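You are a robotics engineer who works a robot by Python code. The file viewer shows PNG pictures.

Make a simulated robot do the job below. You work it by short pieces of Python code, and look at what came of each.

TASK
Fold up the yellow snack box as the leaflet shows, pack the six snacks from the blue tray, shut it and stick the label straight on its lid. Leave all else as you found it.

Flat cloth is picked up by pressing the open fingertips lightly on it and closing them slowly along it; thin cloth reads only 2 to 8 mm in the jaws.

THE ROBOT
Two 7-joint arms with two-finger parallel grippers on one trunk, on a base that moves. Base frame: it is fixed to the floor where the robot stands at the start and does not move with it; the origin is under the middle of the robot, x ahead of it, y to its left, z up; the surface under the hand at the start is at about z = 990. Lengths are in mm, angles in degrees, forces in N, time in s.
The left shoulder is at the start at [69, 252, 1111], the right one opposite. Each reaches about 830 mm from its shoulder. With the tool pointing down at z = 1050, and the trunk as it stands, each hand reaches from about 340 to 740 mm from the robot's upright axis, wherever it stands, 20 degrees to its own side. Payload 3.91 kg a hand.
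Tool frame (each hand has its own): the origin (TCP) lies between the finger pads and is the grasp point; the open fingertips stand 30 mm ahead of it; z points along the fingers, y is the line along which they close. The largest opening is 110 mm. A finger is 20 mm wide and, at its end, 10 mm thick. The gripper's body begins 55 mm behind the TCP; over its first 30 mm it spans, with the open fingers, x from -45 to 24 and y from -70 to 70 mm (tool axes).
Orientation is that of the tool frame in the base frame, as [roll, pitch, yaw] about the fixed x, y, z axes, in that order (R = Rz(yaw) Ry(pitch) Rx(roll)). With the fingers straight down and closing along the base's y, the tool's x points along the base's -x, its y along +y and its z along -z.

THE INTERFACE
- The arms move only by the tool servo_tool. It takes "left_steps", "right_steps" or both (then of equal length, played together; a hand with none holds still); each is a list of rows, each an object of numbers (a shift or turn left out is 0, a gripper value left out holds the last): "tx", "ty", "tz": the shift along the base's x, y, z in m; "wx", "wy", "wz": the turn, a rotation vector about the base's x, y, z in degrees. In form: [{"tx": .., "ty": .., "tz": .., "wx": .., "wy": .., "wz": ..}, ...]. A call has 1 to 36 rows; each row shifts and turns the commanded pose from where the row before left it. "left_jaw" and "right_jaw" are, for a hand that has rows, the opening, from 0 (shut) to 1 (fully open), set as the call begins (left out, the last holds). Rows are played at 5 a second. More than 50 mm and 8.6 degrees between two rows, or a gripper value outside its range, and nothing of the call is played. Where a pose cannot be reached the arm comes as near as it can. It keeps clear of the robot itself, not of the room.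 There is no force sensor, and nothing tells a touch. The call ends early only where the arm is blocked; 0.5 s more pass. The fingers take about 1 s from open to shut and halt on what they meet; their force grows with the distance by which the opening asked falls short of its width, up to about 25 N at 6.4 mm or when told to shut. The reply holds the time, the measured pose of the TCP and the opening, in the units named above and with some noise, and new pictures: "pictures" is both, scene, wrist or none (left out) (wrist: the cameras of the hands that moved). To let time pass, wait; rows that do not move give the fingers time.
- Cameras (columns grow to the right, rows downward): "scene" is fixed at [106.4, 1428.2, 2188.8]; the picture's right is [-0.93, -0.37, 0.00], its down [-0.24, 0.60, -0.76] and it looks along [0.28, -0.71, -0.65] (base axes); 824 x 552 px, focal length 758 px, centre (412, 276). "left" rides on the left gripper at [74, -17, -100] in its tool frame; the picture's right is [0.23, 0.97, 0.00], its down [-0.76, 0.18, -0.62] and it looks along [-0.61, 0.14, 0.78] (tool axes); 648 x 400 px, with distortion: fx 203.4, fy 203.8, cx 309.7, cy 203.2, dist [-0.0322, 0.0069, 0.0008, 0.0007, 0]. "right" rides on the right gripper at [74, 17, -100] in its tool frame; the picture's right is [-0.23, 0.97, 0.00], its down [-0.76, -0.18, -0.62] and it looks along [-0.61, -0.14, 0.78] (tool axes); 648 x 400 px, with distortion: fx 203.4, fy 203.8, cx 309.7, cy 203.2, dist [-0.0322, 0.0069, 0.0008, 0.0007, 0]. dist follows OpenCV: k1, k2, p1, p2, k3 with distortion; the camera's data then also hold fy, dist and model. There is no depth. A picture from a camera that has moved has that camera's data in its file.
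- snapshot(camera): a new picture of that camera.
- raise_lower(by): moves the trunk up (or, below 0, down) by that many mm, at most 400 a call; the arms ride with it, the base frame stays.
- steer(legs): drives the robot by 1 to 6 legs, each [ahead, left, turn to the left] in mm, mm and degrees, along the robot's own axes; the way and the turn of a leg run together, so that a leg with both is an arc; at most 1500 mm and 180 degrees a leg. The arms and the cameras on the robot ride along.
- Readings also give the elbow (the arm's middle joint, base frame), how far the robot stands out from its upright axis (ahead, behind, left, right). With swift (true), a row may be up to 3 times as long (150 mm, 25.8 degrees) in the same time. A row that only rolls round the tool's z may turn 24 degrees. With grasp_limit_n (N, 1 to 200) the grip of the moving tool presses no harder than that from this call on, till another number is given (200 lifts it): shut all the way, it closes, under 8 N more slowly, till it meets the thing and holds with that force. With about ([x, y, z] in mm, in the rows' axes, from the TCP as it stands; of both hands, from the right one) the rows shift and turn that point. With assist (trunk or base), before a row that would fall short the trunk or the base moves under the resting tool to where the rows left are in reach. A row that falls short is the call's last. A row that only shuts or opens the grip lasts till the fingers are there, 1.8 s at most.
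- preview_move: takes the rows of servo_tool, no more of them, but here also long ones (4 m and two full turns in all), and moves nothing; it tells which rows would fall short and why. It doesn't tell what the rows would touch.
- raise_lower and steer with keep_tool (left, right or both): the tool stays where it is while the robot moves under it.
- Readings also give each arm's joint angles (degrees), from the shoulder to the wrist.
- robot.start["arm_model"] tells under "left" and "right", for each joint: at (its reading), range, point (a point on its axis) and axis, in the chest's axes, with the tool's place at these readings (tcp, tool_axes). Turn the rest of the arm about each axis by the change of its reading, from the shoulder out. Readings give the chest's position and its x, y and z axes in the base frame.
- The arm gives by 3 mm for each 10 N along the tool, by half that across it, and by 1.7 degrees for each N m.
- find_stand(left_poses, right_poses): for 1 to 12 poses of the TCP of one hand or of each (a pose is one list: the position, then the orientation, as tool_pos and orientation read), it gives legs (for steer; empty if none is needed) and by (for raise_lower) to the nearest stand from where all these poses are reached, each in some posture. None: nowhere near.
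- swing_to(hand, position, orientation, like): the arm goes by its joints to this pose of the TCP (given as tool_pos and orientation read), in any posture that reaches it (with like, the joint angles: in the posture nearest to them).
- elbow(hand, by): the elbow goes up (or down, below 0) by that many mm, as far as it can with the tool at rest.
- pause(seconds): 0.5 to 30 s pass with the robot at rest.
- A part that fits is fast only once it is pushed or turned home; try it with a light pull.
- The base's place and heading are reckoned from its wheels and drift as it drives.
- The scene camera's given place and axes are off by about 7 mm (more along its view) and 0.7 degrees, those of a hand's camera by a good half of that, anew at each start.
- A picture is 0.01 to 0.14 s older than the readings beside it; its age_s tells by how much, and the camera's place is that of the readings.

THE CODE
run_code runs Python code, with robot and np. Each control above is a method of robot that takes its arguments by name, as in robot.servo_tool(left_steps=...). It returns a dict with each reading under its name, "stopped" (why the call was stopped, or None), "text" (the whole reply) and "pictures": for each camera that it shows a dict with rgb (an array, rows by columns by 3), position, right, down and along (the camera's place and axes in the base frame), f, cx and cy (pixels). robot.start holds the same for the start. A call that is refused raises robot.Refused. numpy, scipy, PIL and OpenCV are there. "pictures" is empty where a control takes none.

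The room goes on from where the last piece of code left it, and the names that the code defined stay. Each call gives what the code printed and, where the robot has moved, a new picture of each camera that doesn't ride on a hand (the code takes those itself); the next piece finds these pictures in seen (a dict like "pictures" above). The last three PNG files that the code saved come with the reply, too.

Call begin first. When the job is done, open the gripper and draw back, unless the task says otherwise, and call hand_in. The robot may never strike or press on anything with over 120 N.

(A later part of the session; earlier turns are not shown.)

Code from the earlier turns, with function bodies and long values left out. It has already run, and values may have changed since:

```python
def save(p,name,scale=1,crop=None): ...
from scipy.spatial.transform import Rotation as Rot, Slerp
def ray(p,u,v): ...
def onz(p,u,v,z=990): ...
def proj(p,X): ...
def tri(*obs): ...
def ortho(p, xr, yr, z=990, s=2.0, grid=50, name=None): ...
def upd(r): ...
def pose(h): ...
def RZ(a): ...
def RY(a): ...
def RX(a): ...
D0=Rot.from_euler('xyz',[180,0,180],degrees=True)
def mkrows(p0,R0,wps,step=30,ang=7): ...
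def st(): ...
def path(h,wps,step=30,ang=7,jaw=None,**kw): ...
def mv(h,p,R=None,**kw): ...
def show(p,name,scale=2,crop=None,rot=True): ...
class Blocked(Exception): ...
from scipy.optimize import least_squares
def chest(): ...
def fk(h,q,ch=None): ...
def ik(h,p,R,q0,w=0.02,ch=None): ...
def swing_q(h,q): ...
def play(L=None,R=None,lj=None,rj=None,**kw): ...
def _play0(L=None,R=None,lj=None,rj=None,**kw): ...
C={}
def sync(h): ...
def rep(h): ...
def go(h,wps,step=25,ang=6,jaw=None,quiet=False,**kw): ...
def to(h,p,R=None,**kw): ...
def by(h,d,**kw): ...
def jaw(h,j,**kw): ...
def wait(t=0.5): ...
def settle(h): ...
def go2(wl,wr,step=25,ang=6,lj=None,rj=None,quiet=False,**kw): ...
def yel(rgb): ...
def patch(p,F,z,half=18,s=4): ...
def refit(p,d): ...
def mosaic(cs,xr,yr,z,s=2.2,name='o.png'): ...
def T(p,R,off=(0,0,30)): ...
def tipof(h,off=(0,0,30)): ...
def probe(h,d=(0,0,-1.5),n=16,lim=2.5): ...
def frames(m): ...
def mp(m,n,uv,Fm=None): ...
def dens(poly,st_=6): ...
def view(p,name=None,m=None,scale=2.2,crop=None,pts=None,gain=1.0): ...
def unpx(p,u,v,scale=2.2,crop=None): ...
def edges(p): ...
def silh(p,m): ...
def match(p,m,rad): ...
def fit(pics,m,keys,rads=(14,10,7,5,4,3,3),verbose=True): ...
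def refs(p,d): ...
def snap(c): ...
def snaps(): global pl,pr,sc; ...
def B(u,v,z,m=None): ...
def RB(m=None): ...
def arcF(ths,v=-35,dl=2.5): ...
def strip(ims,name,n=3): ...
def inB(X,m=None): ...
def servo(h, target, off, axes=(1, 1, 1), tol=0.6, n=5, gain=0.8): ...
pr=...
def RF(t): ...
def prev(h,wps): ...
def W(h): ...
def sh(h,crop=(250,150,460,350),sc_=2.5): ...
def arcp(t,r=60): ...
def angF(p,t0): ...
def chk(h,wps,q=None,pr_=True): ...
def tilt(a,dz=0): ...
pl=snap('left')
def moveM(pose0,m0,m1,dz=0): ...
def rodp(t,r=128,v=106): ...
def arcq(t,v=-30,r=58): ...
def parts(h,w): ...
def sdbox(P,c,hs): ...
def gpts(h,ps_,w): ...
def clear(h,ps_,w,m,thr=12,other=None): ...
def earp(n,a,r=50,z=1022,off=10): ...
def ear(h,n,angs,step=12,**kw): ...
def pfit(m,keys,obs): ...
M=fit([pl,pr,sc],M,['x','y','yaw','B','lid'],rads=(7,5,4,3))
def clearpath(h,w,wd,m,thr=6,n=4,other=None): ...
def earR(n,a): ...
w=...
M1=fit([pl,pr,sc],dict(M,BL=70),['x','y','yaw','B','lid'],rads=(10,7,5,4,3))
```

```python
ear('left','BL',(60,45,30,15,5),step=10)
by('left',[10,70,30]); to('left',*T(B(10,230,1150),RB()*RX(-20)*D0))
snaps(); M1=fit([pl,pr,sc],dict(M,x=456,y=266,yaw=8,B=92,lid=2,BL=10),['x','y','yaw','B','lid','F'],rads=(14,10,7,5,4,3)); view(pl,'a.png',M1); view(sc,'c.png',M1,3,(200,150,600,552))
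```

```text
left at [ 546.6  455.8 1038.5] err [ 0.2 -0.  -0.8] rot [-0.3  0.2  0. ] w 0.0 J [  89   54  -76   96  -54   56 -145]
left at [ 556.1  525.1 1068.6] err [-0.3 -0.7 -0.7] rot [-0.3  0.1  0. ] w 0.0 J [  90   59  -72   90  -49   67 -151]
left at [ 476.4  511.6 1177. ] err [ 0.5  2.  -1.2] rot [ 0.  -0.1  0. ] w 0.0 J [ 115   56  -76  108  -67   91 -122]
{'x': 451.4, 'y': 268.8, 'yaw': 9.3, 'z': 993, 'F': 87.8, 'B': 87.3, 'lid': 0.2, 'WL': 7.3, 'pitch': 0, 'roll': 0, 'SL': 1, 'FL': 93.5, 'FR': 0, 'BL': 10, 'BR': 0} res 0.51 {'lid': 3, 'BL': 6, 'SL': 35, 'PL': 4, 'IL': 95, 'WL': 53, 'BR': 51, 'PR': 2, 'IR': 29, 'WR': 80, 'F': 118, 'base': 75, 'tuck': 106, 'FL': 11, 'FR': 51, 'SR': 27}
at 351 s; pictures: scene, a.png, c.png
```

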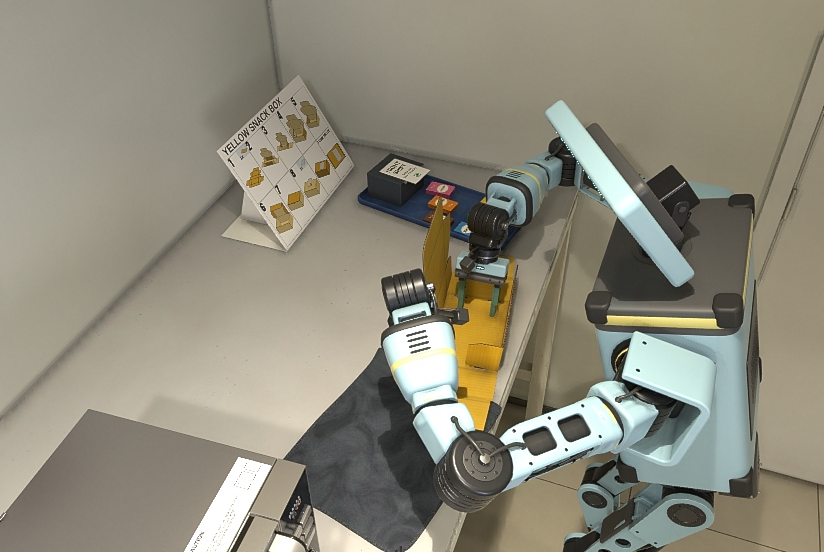

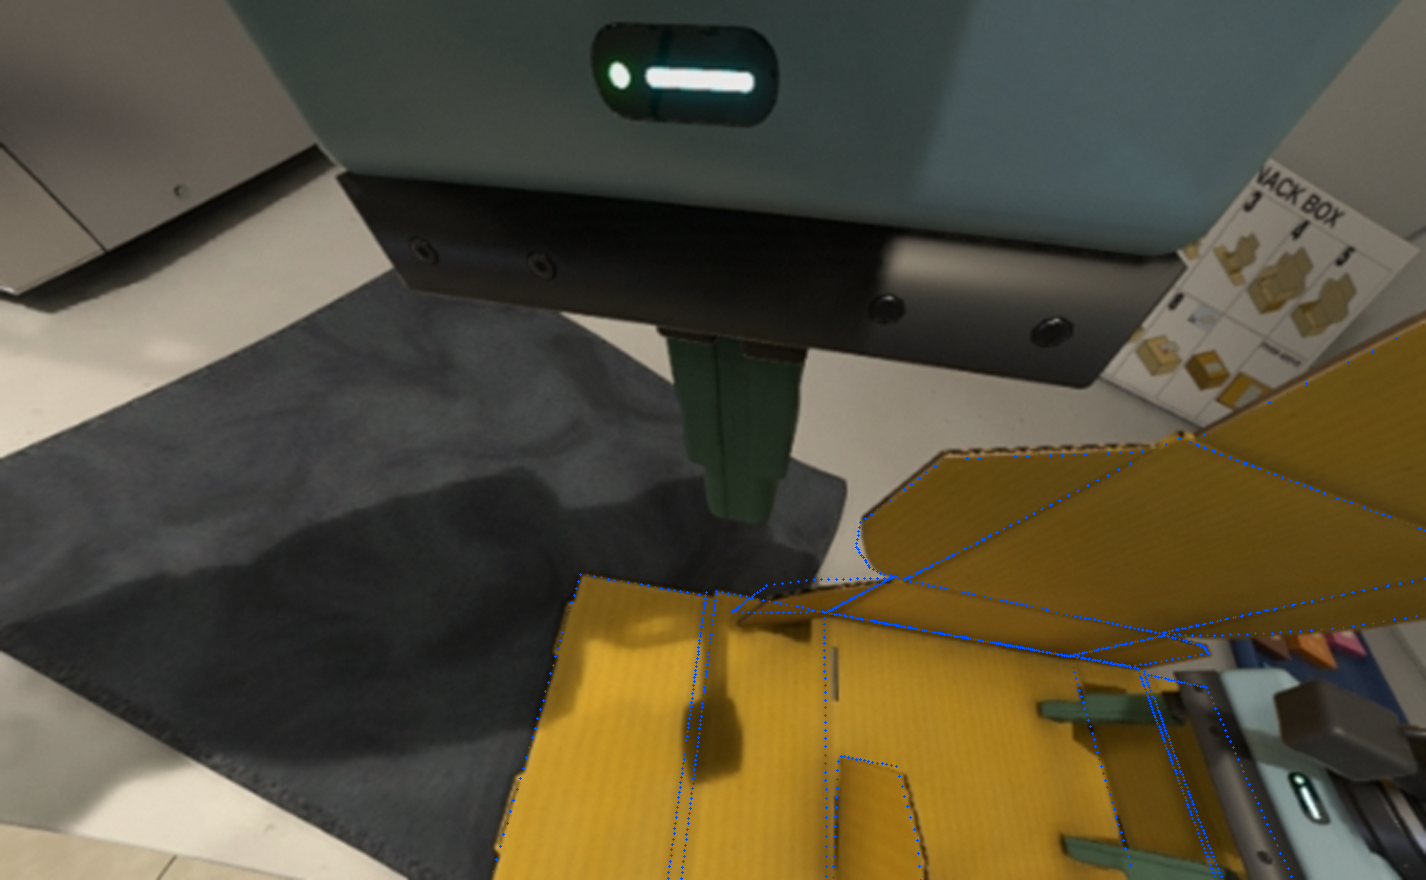

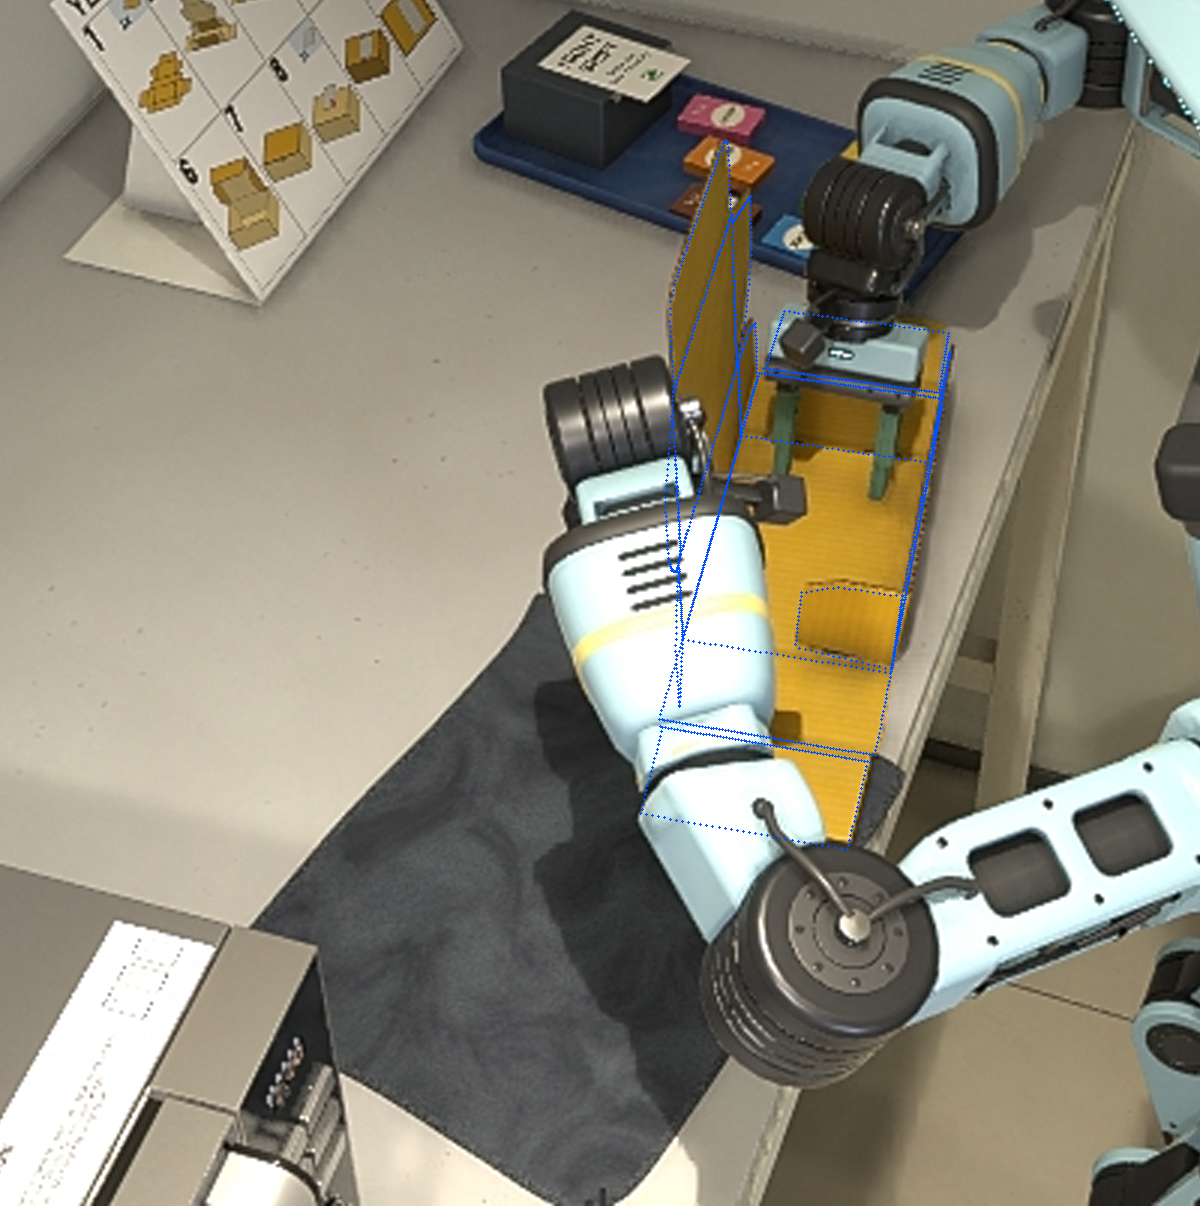

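```python
M=dict(M1,BL=17,SL=3)
by('right',[0,0,4.5])
RLp=RB()*RX(-10)*D0; q=B(-30,235,1010)
to('left',*T(q+[0,0,50],RLp)); to('left',*T(q,RLp),step=12); servo('left',q,(0,0,30),tol=1); q[2]=994.5; to('left',*T(q,RLp),step=5)
pv=B(0,-62,994.5)
go('left',[T(pv+RZ(-a).apply(q-pv),RZ(-a)*RLp) for a in (3.5,7,10.5)],step=6)
by('left',[0,0,25],step=10); by('left',[0,0,100])
by('right',[0,0,25],step=10)
snaps(); M1=fit([pl,pr,sc],dict(M,x=463,y=269,yaw=-1),['x','y','yaw','B','lid','F'],rads=(14,10,7,5,4,3)); view(pl,'a.png',M1); view(sc,'c.png',M1,3,(200,150,600,552))
```

```text
right at [ 457.2  200.5 1024. ] err [-0.4  2.1  2. ] rot [-0.1 -0.   0.1] w 63.5 J [106  38 -90 113 -86  72 -19]
left at [ 382.   501.  1087.3] err [-1.  -0.1 -2.2] rot [-0.3 -0.1 -0.1] w 0.0 J [112  63 -83 134 -79  86 -98]
left at [ 382.3  500.6 1039.2] err [-0.7 -0.5 -0.3] rot [-0.3 -0.  -0.1] w 0.0 J [108  63 -88 136 -87  82 -99]
servo left [0.7 0.6 0.3]
left at [ 383.6  502.9 1025.1] err [0.6 1.8 1.1] rot [-0.2 -0.1 -0.1] w 0.0 J [106  63 -89 135 -89  80 -99]
left at [ 436.1  509.1 1026.1] err [-1.7 -1.3  2.1] rot [ 0.   0.2 -0.1] w 0.0 J [ 106   59  -89  123  -86   81 -118]
left at [ 437.9  511.5 1048.3] err [ 0.1  1.1 -0.7] rot [ 0.1 -0.1 -0.1] w 0.0 J [ 108   59  -88  122  -83   84 -118]
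left at [ 437.9  512.3 1147.6] err [ 0.1  1.9 -1.4] rot [ 0.1 -0.1 -0.1] w 0.0 J [ 119   57  -82  119  -71   94 -117]
right at [ 457.6  198.7 1047. ] err [-0.   0.3 -0. ] rot [-0.1 -0.2  0.1] w 64.0 J [108  38 -88 114 -83  75 -19]
{'x': 467.6, 'y': 269.8, 'yaw': 0.6, 'z': 993, 'F': 84.3, 'B': 86.6, 'lid': 0.6, 'WL': 7.3, 'pitch': 0, 'roll': 0, 'SL': 3, 'FL': 93.5, 'FR': 0, 'BL': 17, 'BR': 0} res 0.39 {'base': 109, 'F': 221, 'FL': 28, 'BL': 23, 'SL': 64, 'PL': 7, 'IL': 116, 'WL': 43, 'FR': 39, 'BR': 26, 'SR': 31, 'IR': 61, 'WR': 45, 'lid': 5, 'tuck': 95, 'PR': 2}
at 362 s; pictures: scene, a.png, c.png
```

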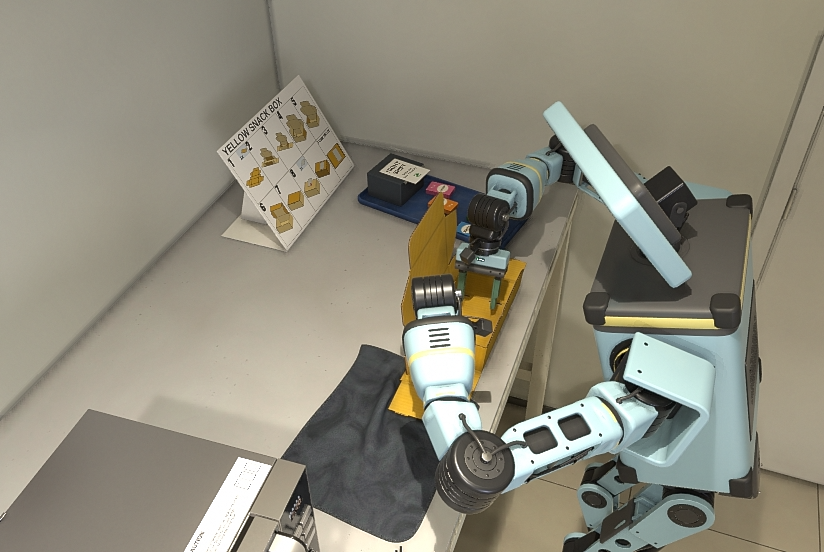

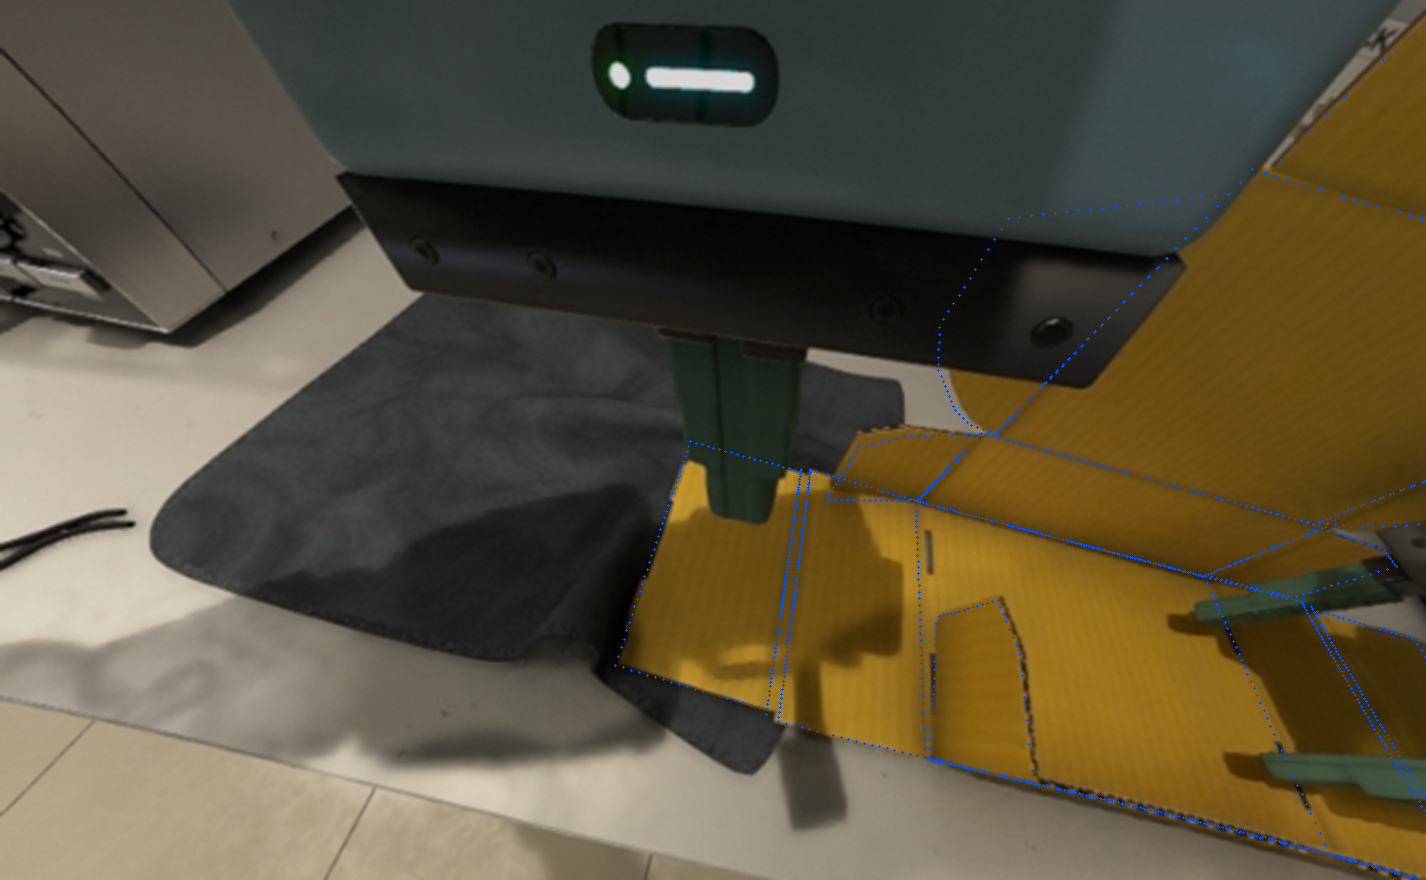

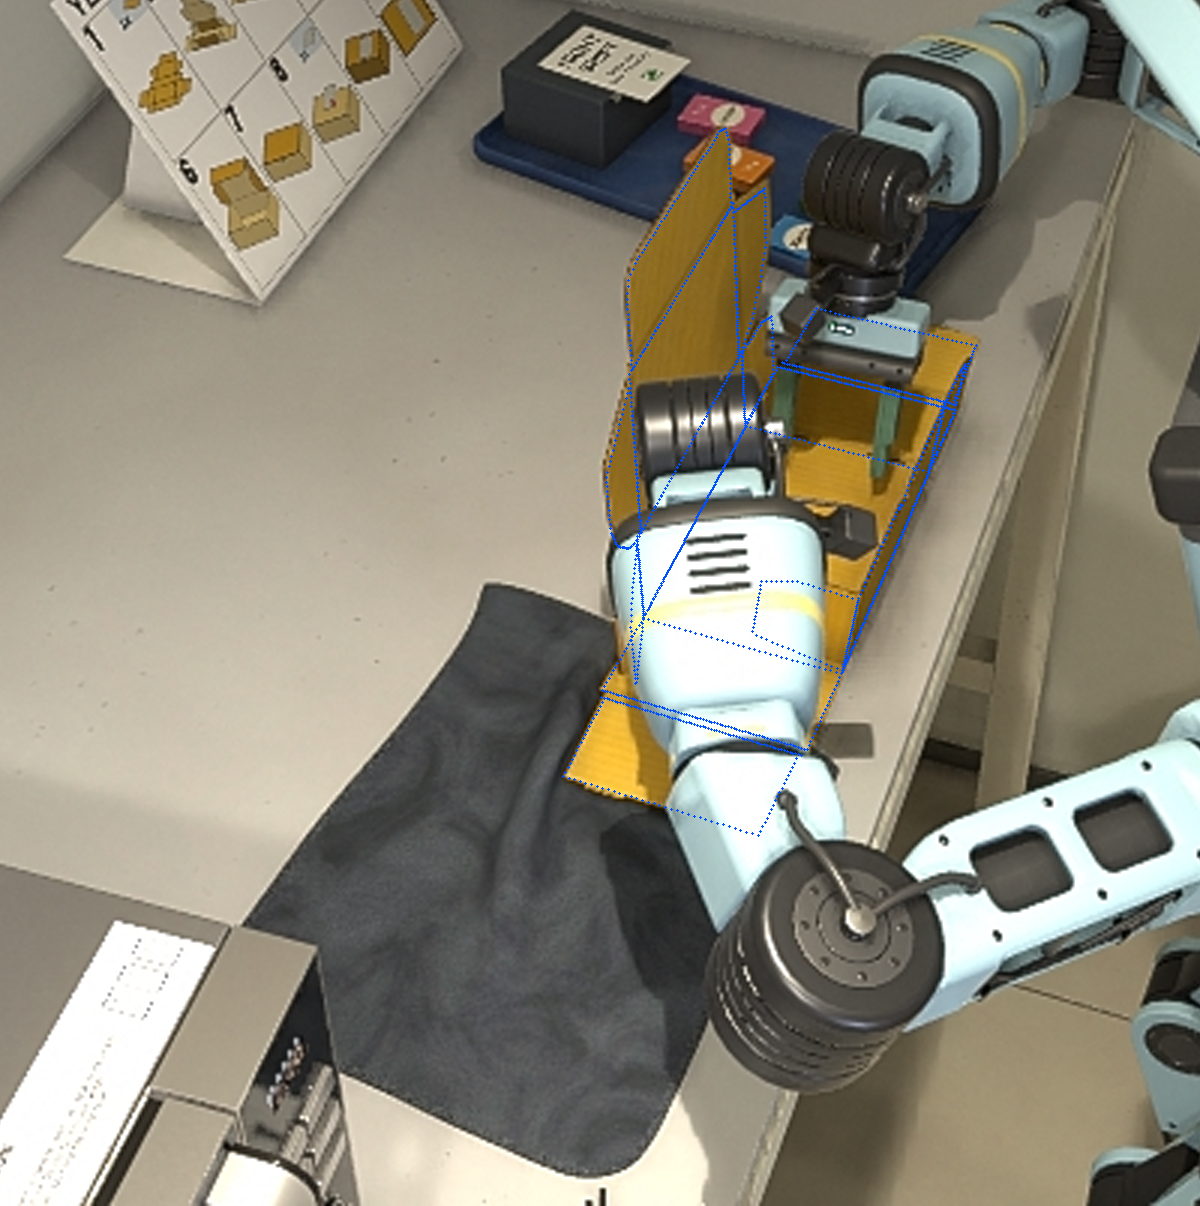

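```python
M=dict(M1,BL=10)
RH4=RB()*RX(8)*RZ(-90)*D0
print(clear('right',T(B(4,-62,994),RH4),110,dict(M,B=90)))
def earR(n,a):
    sv=1 if n[1]=='L' else -1
    if n[0]=='F': return RB()*RX(-sv*np.interp(a,[0,90,140],[0,15,18]))*RY(np.interp(a,[0,60,140],[-14,-8,0]))*D0
    return RB()*RZ(sv*np.interp(a,[-20,15,40,90,140],[-14,-14,-3,15,28]))*RX(-sv*np.interp(a,[0,60,140],[54,52,36]))*RZ(sv*np.interp(a,[0,30,60],[18,12,0]))*D0
def earp(n,a,r=50,z=None,off=9):
    su=-1 if n[0]=='F' else 1; sv=1 if n[1]=='L' else -1; z=z or np.interp(a,[0,135],[1009,1013]); a=np.radians(a)
    return B(su*(75-r*np.sin(a)+off*np.cos(a)),sv*(110.5+r*np.cos(a)+off*np.sin(a)),z)
for a in(-15,0,15,30,45,60,90,115,138): print(a,clear('left',T(earp('BL',a),earR('BL',a)),0,dict(M,B=90,BL=max(a,0)),8,other=('right',T(B(4,-62,994),RH4),110)))
w=[T(B(-20,235,1110),RB()*RX(-20)*D0),T(B(60,250,1080),earR('BL',-15)),T(B(102,225,1045),earR('BL',-15)),T(earp('BL',-15),earR('BL',-15))]
clearpath('left',w,0,M); chk('left',w+[T(earp('BL',a),earR('BL',a)) for a in (45,90,135)])
```

```text
['f+tip/base 0', 'f-tip/base 0', 'f-/F 9', 'f+tip/B 6', 'f+/B -2', 'body/B 5', 'f+/lid -2', 'body/lid 0', 'body/WR 0', 'table 2']
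-15 ['table 8']
0 ['f+tip/BL -0', 'f+/BL 4', 'f-tip/BL 1', 'f-/BL 4', 'f+tip/SL 7', 'table 8']
15 ['f+tip/BL 1', 'f-tip/BL -0', 'f+tip/SL 5', 'body/IL 6']
30 ['f+tip/BL 1', 'f-tip/BL 0', 'f+tip/SL 6', 'body/IL 3']
45 ['f+tip/BL 2', 'f-tip/BL 1', 'f+tip/SL 6', 'body/IL 5']
60 ['f+tip/BL 4', 'f-tip/BL 0', 'body/IL 8']
90 ['f+tip/BL 7', 'f-tip/BL 0']
115 ['f-tip/BL 1']
138 ['f+tip/BL 6', 'f-tip/BL -0', 'f-/BL 6']
[ 115   62  -80  118  -69   86 -121] err 0.0 elbow [ 259.  816. 1243.] wrist [ 444.  580. 1317.]
[  97   58  -76   85  -43   83 -150] err 0.0 elbow [ 278.  803. 1186.] wrist [ 566.  694. 1209.]
[  96   49  -78   74  -45   82 -155] err 0.0 elbow [ 315.  768. 1172.] wrist [ 608.  669. 1174.]
[  93   44  -79   78  -48   73 -151] err 0.0 elbow [ 331.  746. 1154.] wrist [ 603.  601. 1138.]
[  91   57  -80  103  -56   54 -144] err 0.0 elbow [ 279.  797. 1160.] wrist [ 513.  597. 1144.]
[  97   58  -87  120  -85   43 -108] err 0.0 elbow [ 280.  800. 1180.] wrist [ 448.  542. 1164.]
[ 103   47  -89  121 -103   53  -75] err 0.0 elbow [ 328.  757. 1195.] wrist [ 439.  469. 1189.]
at 362 s; pictures: none, as the robot has not moved
```

```python
def earR(n,a):
    sv=1 if n[1]=='L' else -1
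    if n[0]=='F': return RB()*RX(-sv*np.interp(a,[0,90,140],[0,15,18]))*RY(np.interp(a,[0,60,140],[-14,-8,0]))*D0
    return RB()*RZ(sv*np.interp(a,[-20,15,40,90,140],[-14,-14,-3,15,28]))*RX(-sv*np.interp(a,[0,60,140],[50,48,36]))*RZ(sv*np.interp(a,[0,30,60],[18,12,0]))*D0
for a in(-15,0,15,30,45,60): print(a,clear('left',T(earp('BL',a),earR('BL',a)),0,dict(M,B=90,BL=max(a,0)),8))
to('right',*T(B(0,-62,1020),RH4)); jaw('right',1); to('right',*T(B(2,-62,1005),RH4)); servo('right',B(2,-62,1005),(0,0,30),tol=0.8); to('right',*T(B(2,-62,987.5),RH4),step=6)
w=[T(B(-20,235,1110),RB()*RX(-20)*D0),T(B(60,250,1080),earR('BL',-15)),T(B(102,225,1045),earR('BL',-15)),T(earp('BL',-15),earR('BL',-15))]
go('left',w); servo('left',earp('BL',-15),(0,0,30),tol=1)
snaps(); M=fit([pl,pr,sc],M,['x','y','yaw','B','lid'],rads=(7,5,4,3))
ear('left','BL',(0,15,30,45))
snaps(); M1=fit([pl,pr,sc],dict(M,BL=45),['x','y','yaw','B','lid'],rads=(10,7,5,4,3)); view(pl,'a.png',M1); view(sc,'c.png',M1,3,(200,150,600,500))
```

```text
-15 []
0 ['f+tip/BL -1', 'f+/BL 4', 'f-tip/BL 1', 'f-/BL 4', 'f+tip/SL 7']
15 ['f+tip/BL 1', 'f-tip/BL -0', 'f+tip/SL 5']
30 ['f+tip/BL 1', 'f-tip/BL 0', 'f+tip/SL 6']
45 ['f+tip/BL 2', 'f-tip/BL 1', 'f+tip/SL 7', 'body/WL 6']
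60 ['f+tip/BL 4', 'f-tip/BL 0', 'body/WL 8']
right at [ 469.   203.8 1051.1] err [0.7 0.2 1.4] rot [-0.3 -0.3  0.3] w 64.0 J [112  31 -92 109 -84  81 -13]
right at [ 471.   205.2 1034. ] err [ 0.7  1.5 -0.7] rot [-0.3 -0.3  0.4] w 110.1 J [111  31 -93 109 -86  80 -13]
servo left [-0.8 -1.5 -0.6]
right at [ 469.5  204.  1023.1] err [-0.8  0.3  5.9] rot [-0.2 -0.   0.4] w 110.0 J [109  31 -94 109 -87  80 -14]
left at [ 566.7  449.3 1028.2] err [-1.  -0.4 -0.1] rot [ 0.1 -0.1 -0.2] w 0.0 J [  94   44  -81   80  -51   72 -149]
servo left [-0.1 -0.2  0.2]
{'x': 468.1, 'y': 270.3, 'yaw': 0.8, 'z': 993, 'F': 84.3, 'B': 86.7, 'lid': 0.2, 'WL': 7.3, 'pitch': 0, 'roll': 0, 'SL': 3, 'FL': 93.5, 'FR': 0, 'BL': 10, 'BR': 0} res 0.30 {'B': 2, 'BL': 48, 'SL': 57, 'IL': 83, 'WL': 69, 'BR': 11, 'WR': 47, 'F': 81, 'base': 75, 'lid': 5, 'tuck': 103, 'FL': 3, 'PL': 4, 'FR': 40, 'SR': 27, 'PR': 2, 'IR': 47}
left at [ 513.4  445.6 1029.2] err [ 1.3 -0.  -1. ] rot [ 0.1 -0.2  0. ] w 0.0 J [  92   56  -81  103  -61   56 -140]
{'x': 468.0, 'y': 263.6, 'yaw': 0.9, 'z': 993, 'F': 84.3, 'B': 85.7, 'lid': 3.1, 'WL': 7.3, 'pitch': 0, 'roll': 0, 'SL': 3, 'FL': 93.5, 'FR': 0, 'BL': 45, 'BR': 0} res 0.27 {'B': 38, 'BL': 37, 'SL': 33, 'PL': 4, 'IL': 34, 'WL': 76, 'PR': 3, 'IR': 101, 'WR': 58, 'base': 75, 'F': 79, 'lid': 7, 'tuck': 96, 'FL': 2, 'FR': 41, 'SR': 27}
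at 374 s; pictures: scene, a.png, c.png
```

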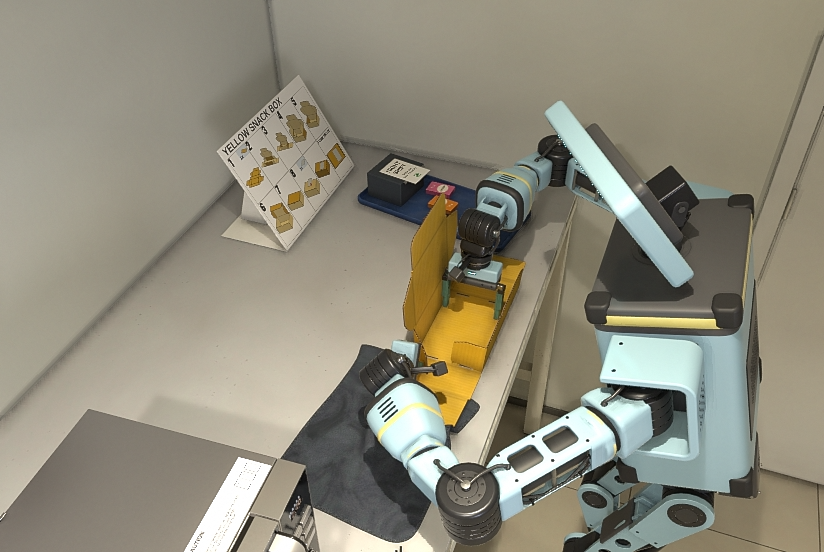

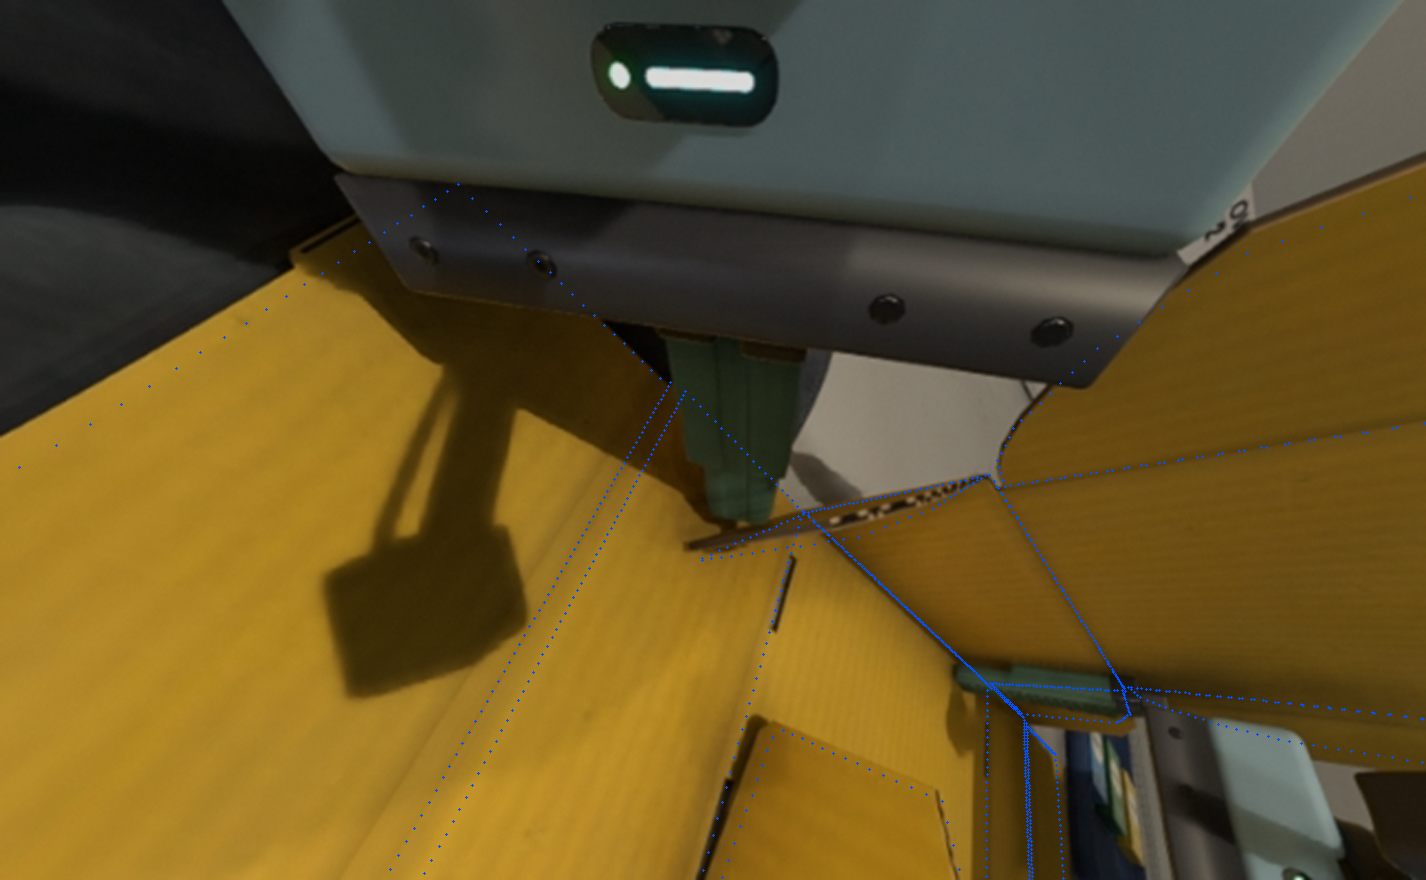

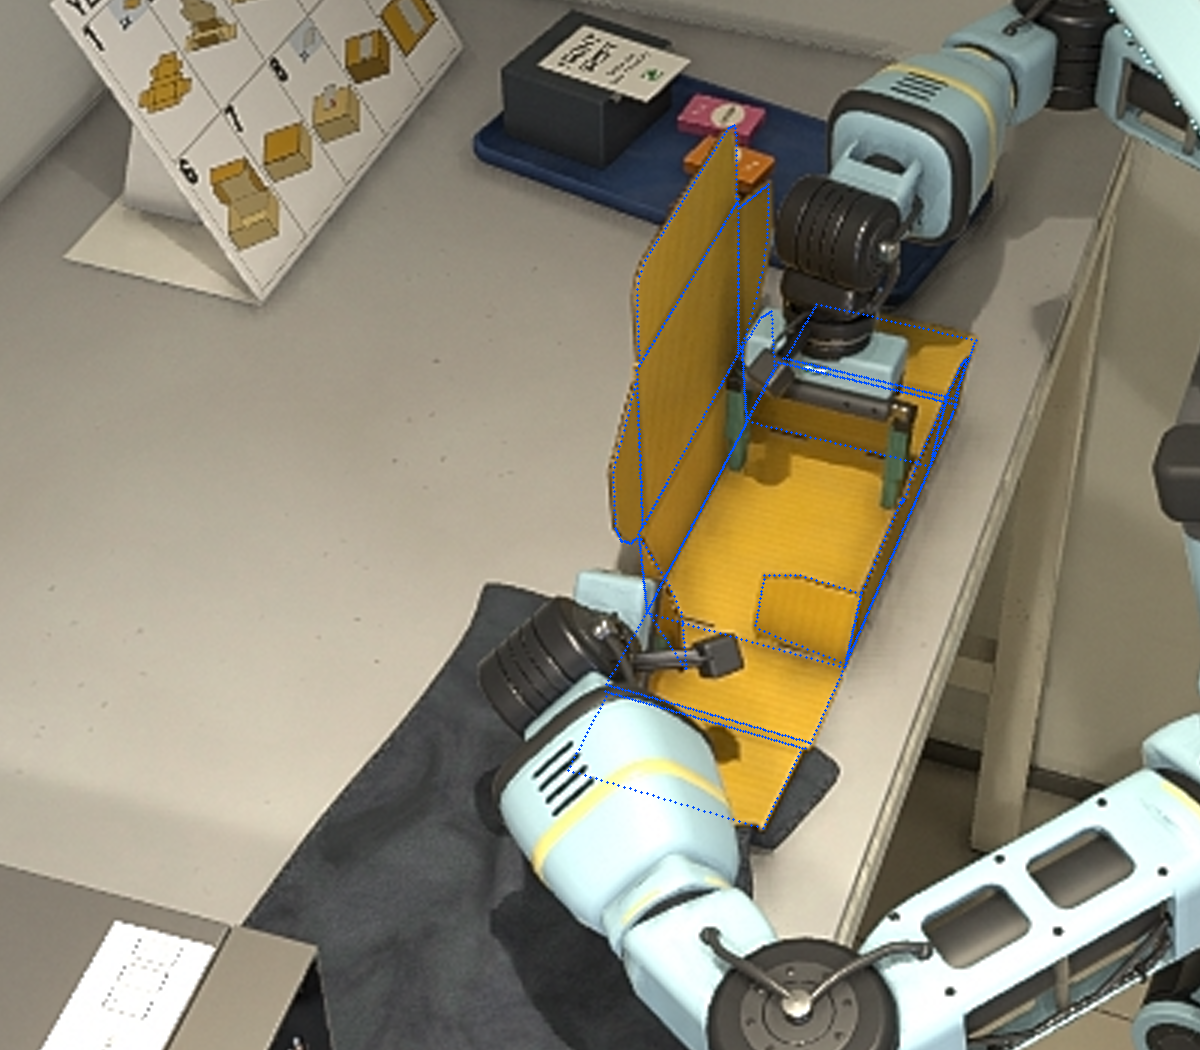

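```python
M=dict(M1,SL=5)
ear('left','BL',(60,75,90,105))
snaps(); M1=fit([pl,pr,sc],dict(M,BL=105),['x','y','yaw','B','lid'],rads=(10,7,5,4,3)); view(pl,'a.png',M1); view(sc,'c.png',M1,3,(200,150,600,500))
```

```text
left at [ 486.5  387.9 1033.1] err [ 2.6 -1.  -1.6] rot [-0.3 -0.2 -0. ] w 0.0 J [101  53 -90 121 -94  46 -92]
{'x': 468.0, 'y': 260.5, 'yaw': 0.7, 'z': 993, 'F': 84.3, 'B': 84.6, 'lid': 3.8, 'WL': 7.3, 'pitch': 0, 'roll': 0, 'SL': 5, 'FL': 93.5, 'FR': 0, 'BL': 105, 'BR': 0} res 0.27 {'SL': 49, 'IL': 28, 'BR': 29, 'SR': 29, 'PR': 4, 'IR': 63, 'F': 80, 'base': 75, 'B': 10, 'lid': 6, 'tuck': 95, 'FL': 3, 'BL': 11, 'PL': 3, 'WL': 63, 'FR': 41, 'WR': 48}
at 375 s; pictures: scene, a.png, c.png
```

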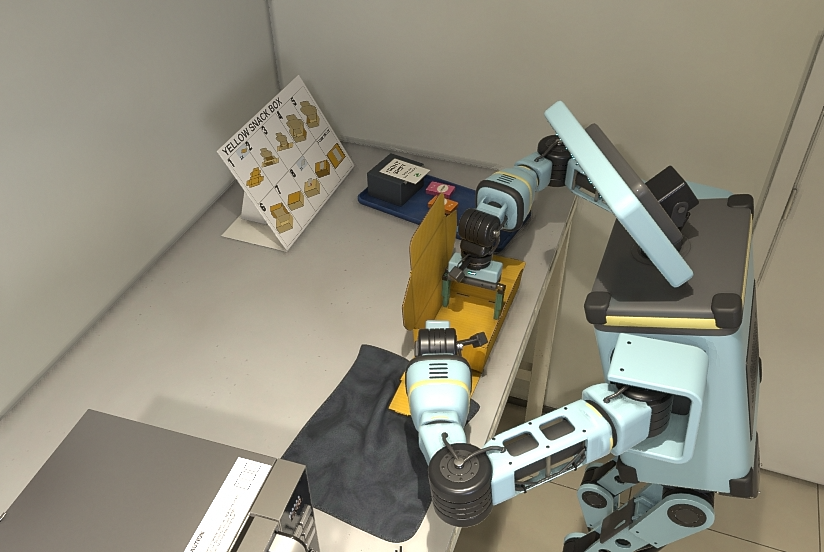

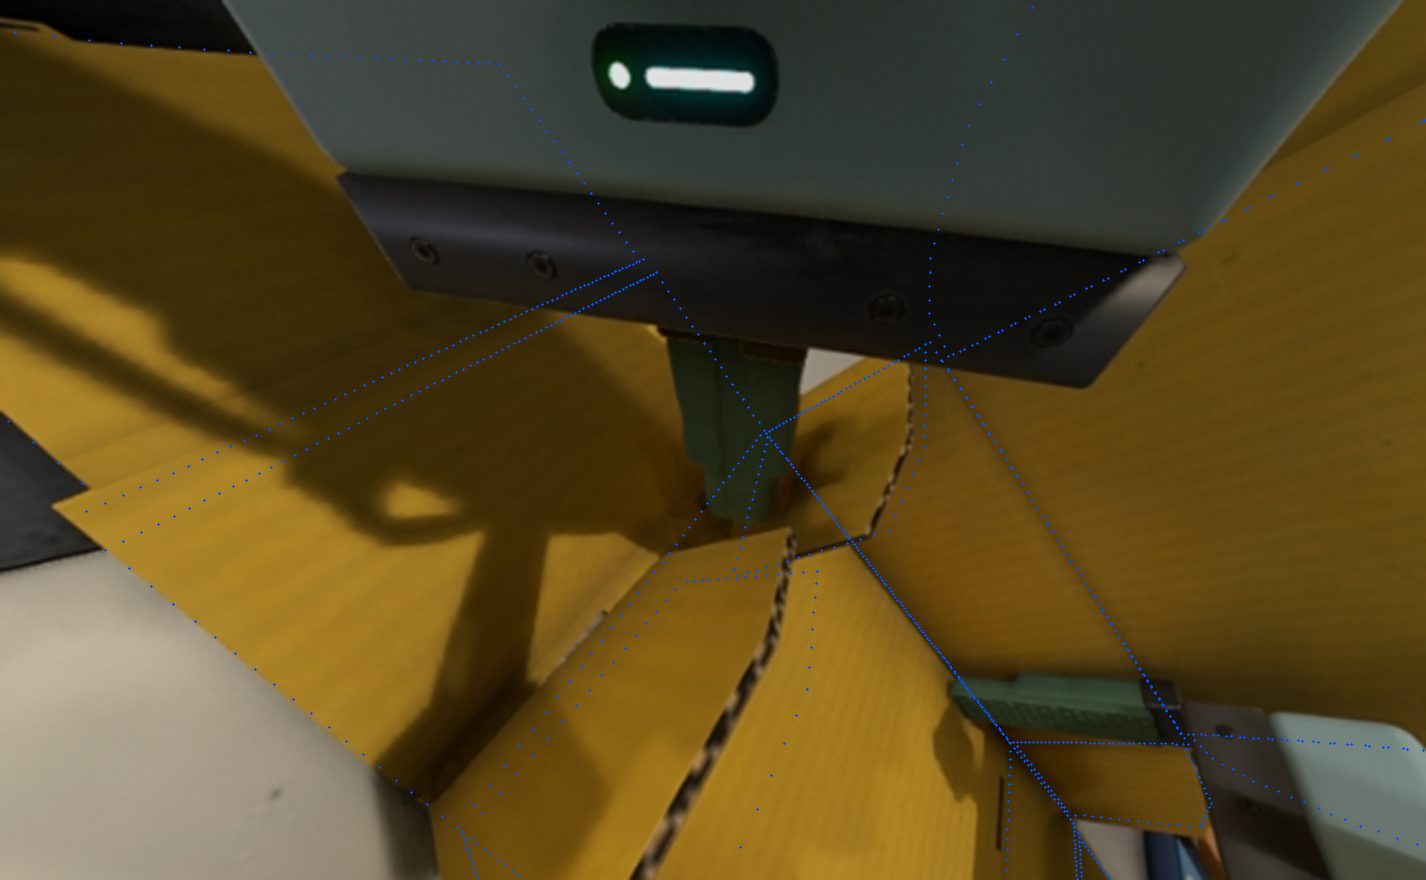

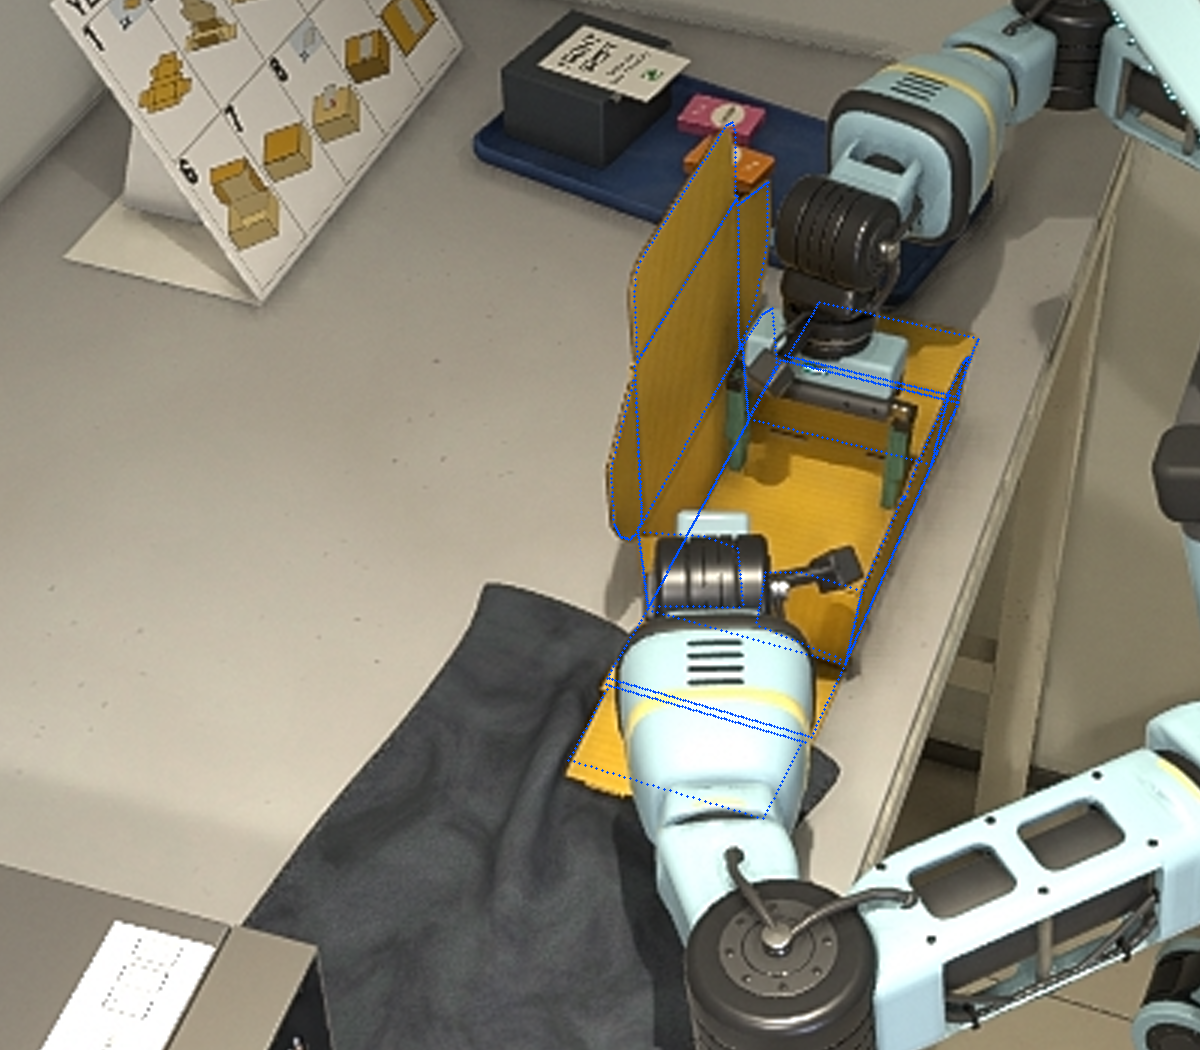

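```python
M2=pfit(M1,['x','y','BL','FL','B','F'],[(pl,'B',(151.5,110.5),unpx(pl,909,364)),(pl,'base',(-75,112),unpx(pl,428,800)),(pl,'BL',(135,180),unpx(pl,868,537)),(pl,'FL',(-132.5,180),unpx(pl,790,530)),(pl,'SL',(-75,190),unpx(pl,53,507)),(pl,'FL',(-80,180),unpx(pl,665,552))])
M3=fit([pl,pr,sc],dict(M2,SL=2),['x','y','yaw','B','lid','SL','F'],rads=(7,5,4,3)); view(pl,'a.png',M3)
```

```text
{'x': 468.0, 'y': 268.5, 'BL': 112.0, 'FL': 90.8, 'B': 90.5, 'F': 83.3} [-1.9 15.1  0.5 -1.3  2.4 -3.8  1.9 -1.5 -2.6 -2.6  0.6 -0.6]
{'x': 467.9, 'y': 267.7, 'yaw': 0.7, 'z': 993, 'F': 80.2, 'B': 85.2, 'lid': 8.5, 'WL': 7.3, 'pitch': 0, 'roll': 0, 'SL': 1.7, 'FL': 90.8, 'FR': 0, 'BL': 112.0, 'BR': 0} res 0.30 {'base': 76, 'F': 88, 'B': 13, 'FL': 10, 'BL': 11, 'SL': 52, 'IL': 43, 'BR': 15, 'SR': 28, 'PR': 5, 'IR': 55, 'tuck': 14, 'PL': 2, 'WL': 15, 'FR': 50, 'WR': 17}
at 375 s; pictures: a.png
```

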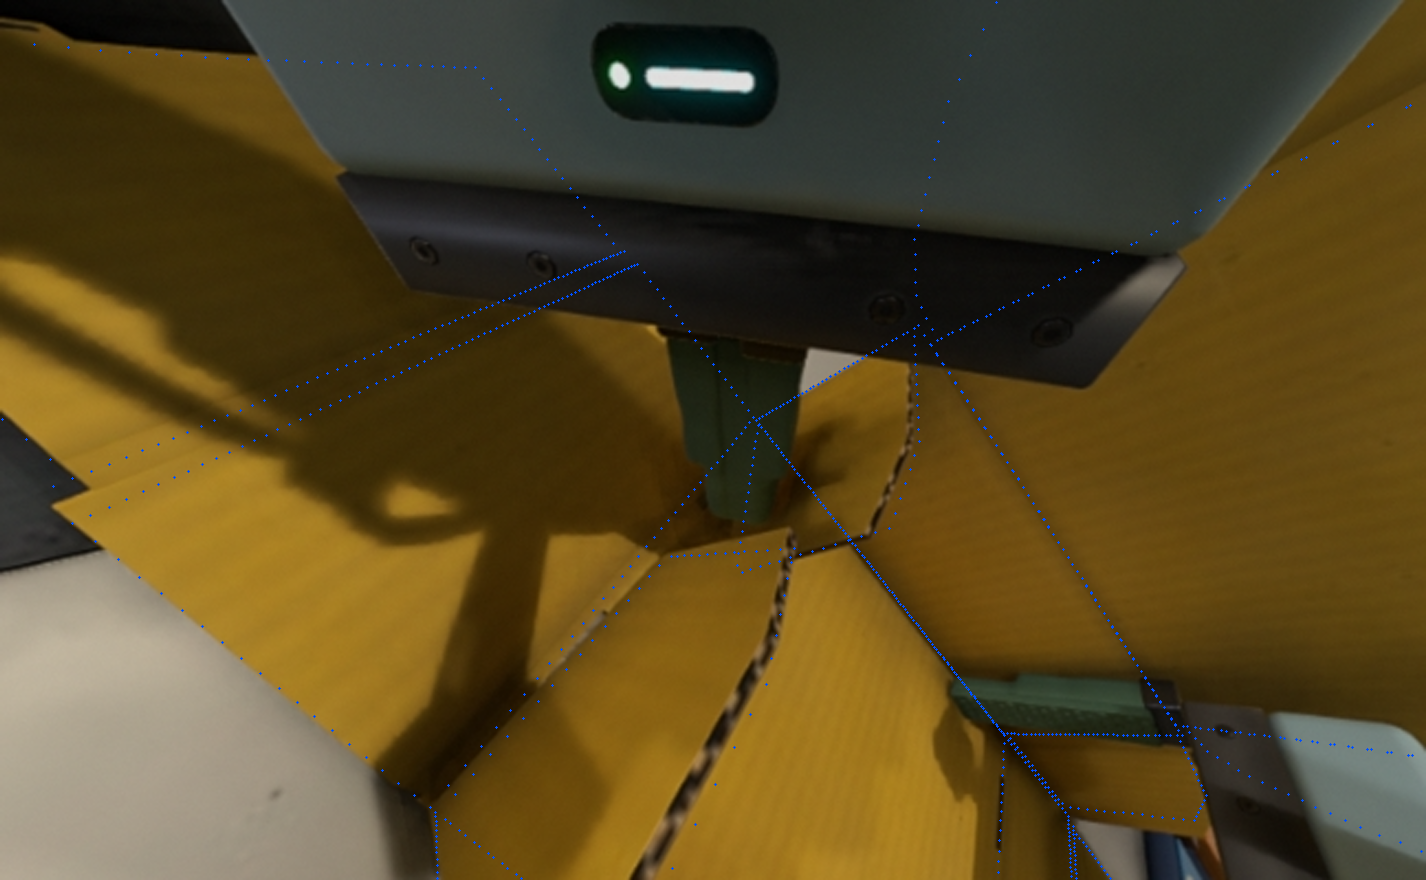

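```python
M=dict(M,x=468,y=268.5,yaw=0.7,SL=3,FL=91,F=84,B=86,lid=2)
ear('left','BL',(118,124,129))
ear('left','BL',(115,100,85,70),step=15)
by('left',[-5,25,50]); to('left',*T(B(-20,125,1110),RB()*RY(10)*D0),jaw=1)
snaps(); view(pl,'a.png',dict(M,BL=90))
```

```text
left at [ 490.3  372.  1036.1] err [ 0.9  0.6 -0.5] rot [-0.  -0.1  0.1] w 0.0 J [ 103   48  -91  121 -102   51  -78]
left at [ 495.7  425.2 1029.8] err [ 1.5 -1.3 -1.9] rot [ 0.1 -0.2  0. ] w 0.0 J [  97   58  -87  114  -72   46 -126]
left at [ 490.9  451.5 1081.2] err [ 1.7  0.  -0.5] rot [0.2 0.  0. ] w 0.0 J [ 101   62  -84  115  -66   52 -127]
left at [ 450.6  393.3 1138. ] err [-1.1 -0.  -1.5] rot [-0.1 -0.2 -0.2] w 109.6 J [ 123   31  -92  103  -65   96 -106]
at 381 s; pictures: scene, a.png
```

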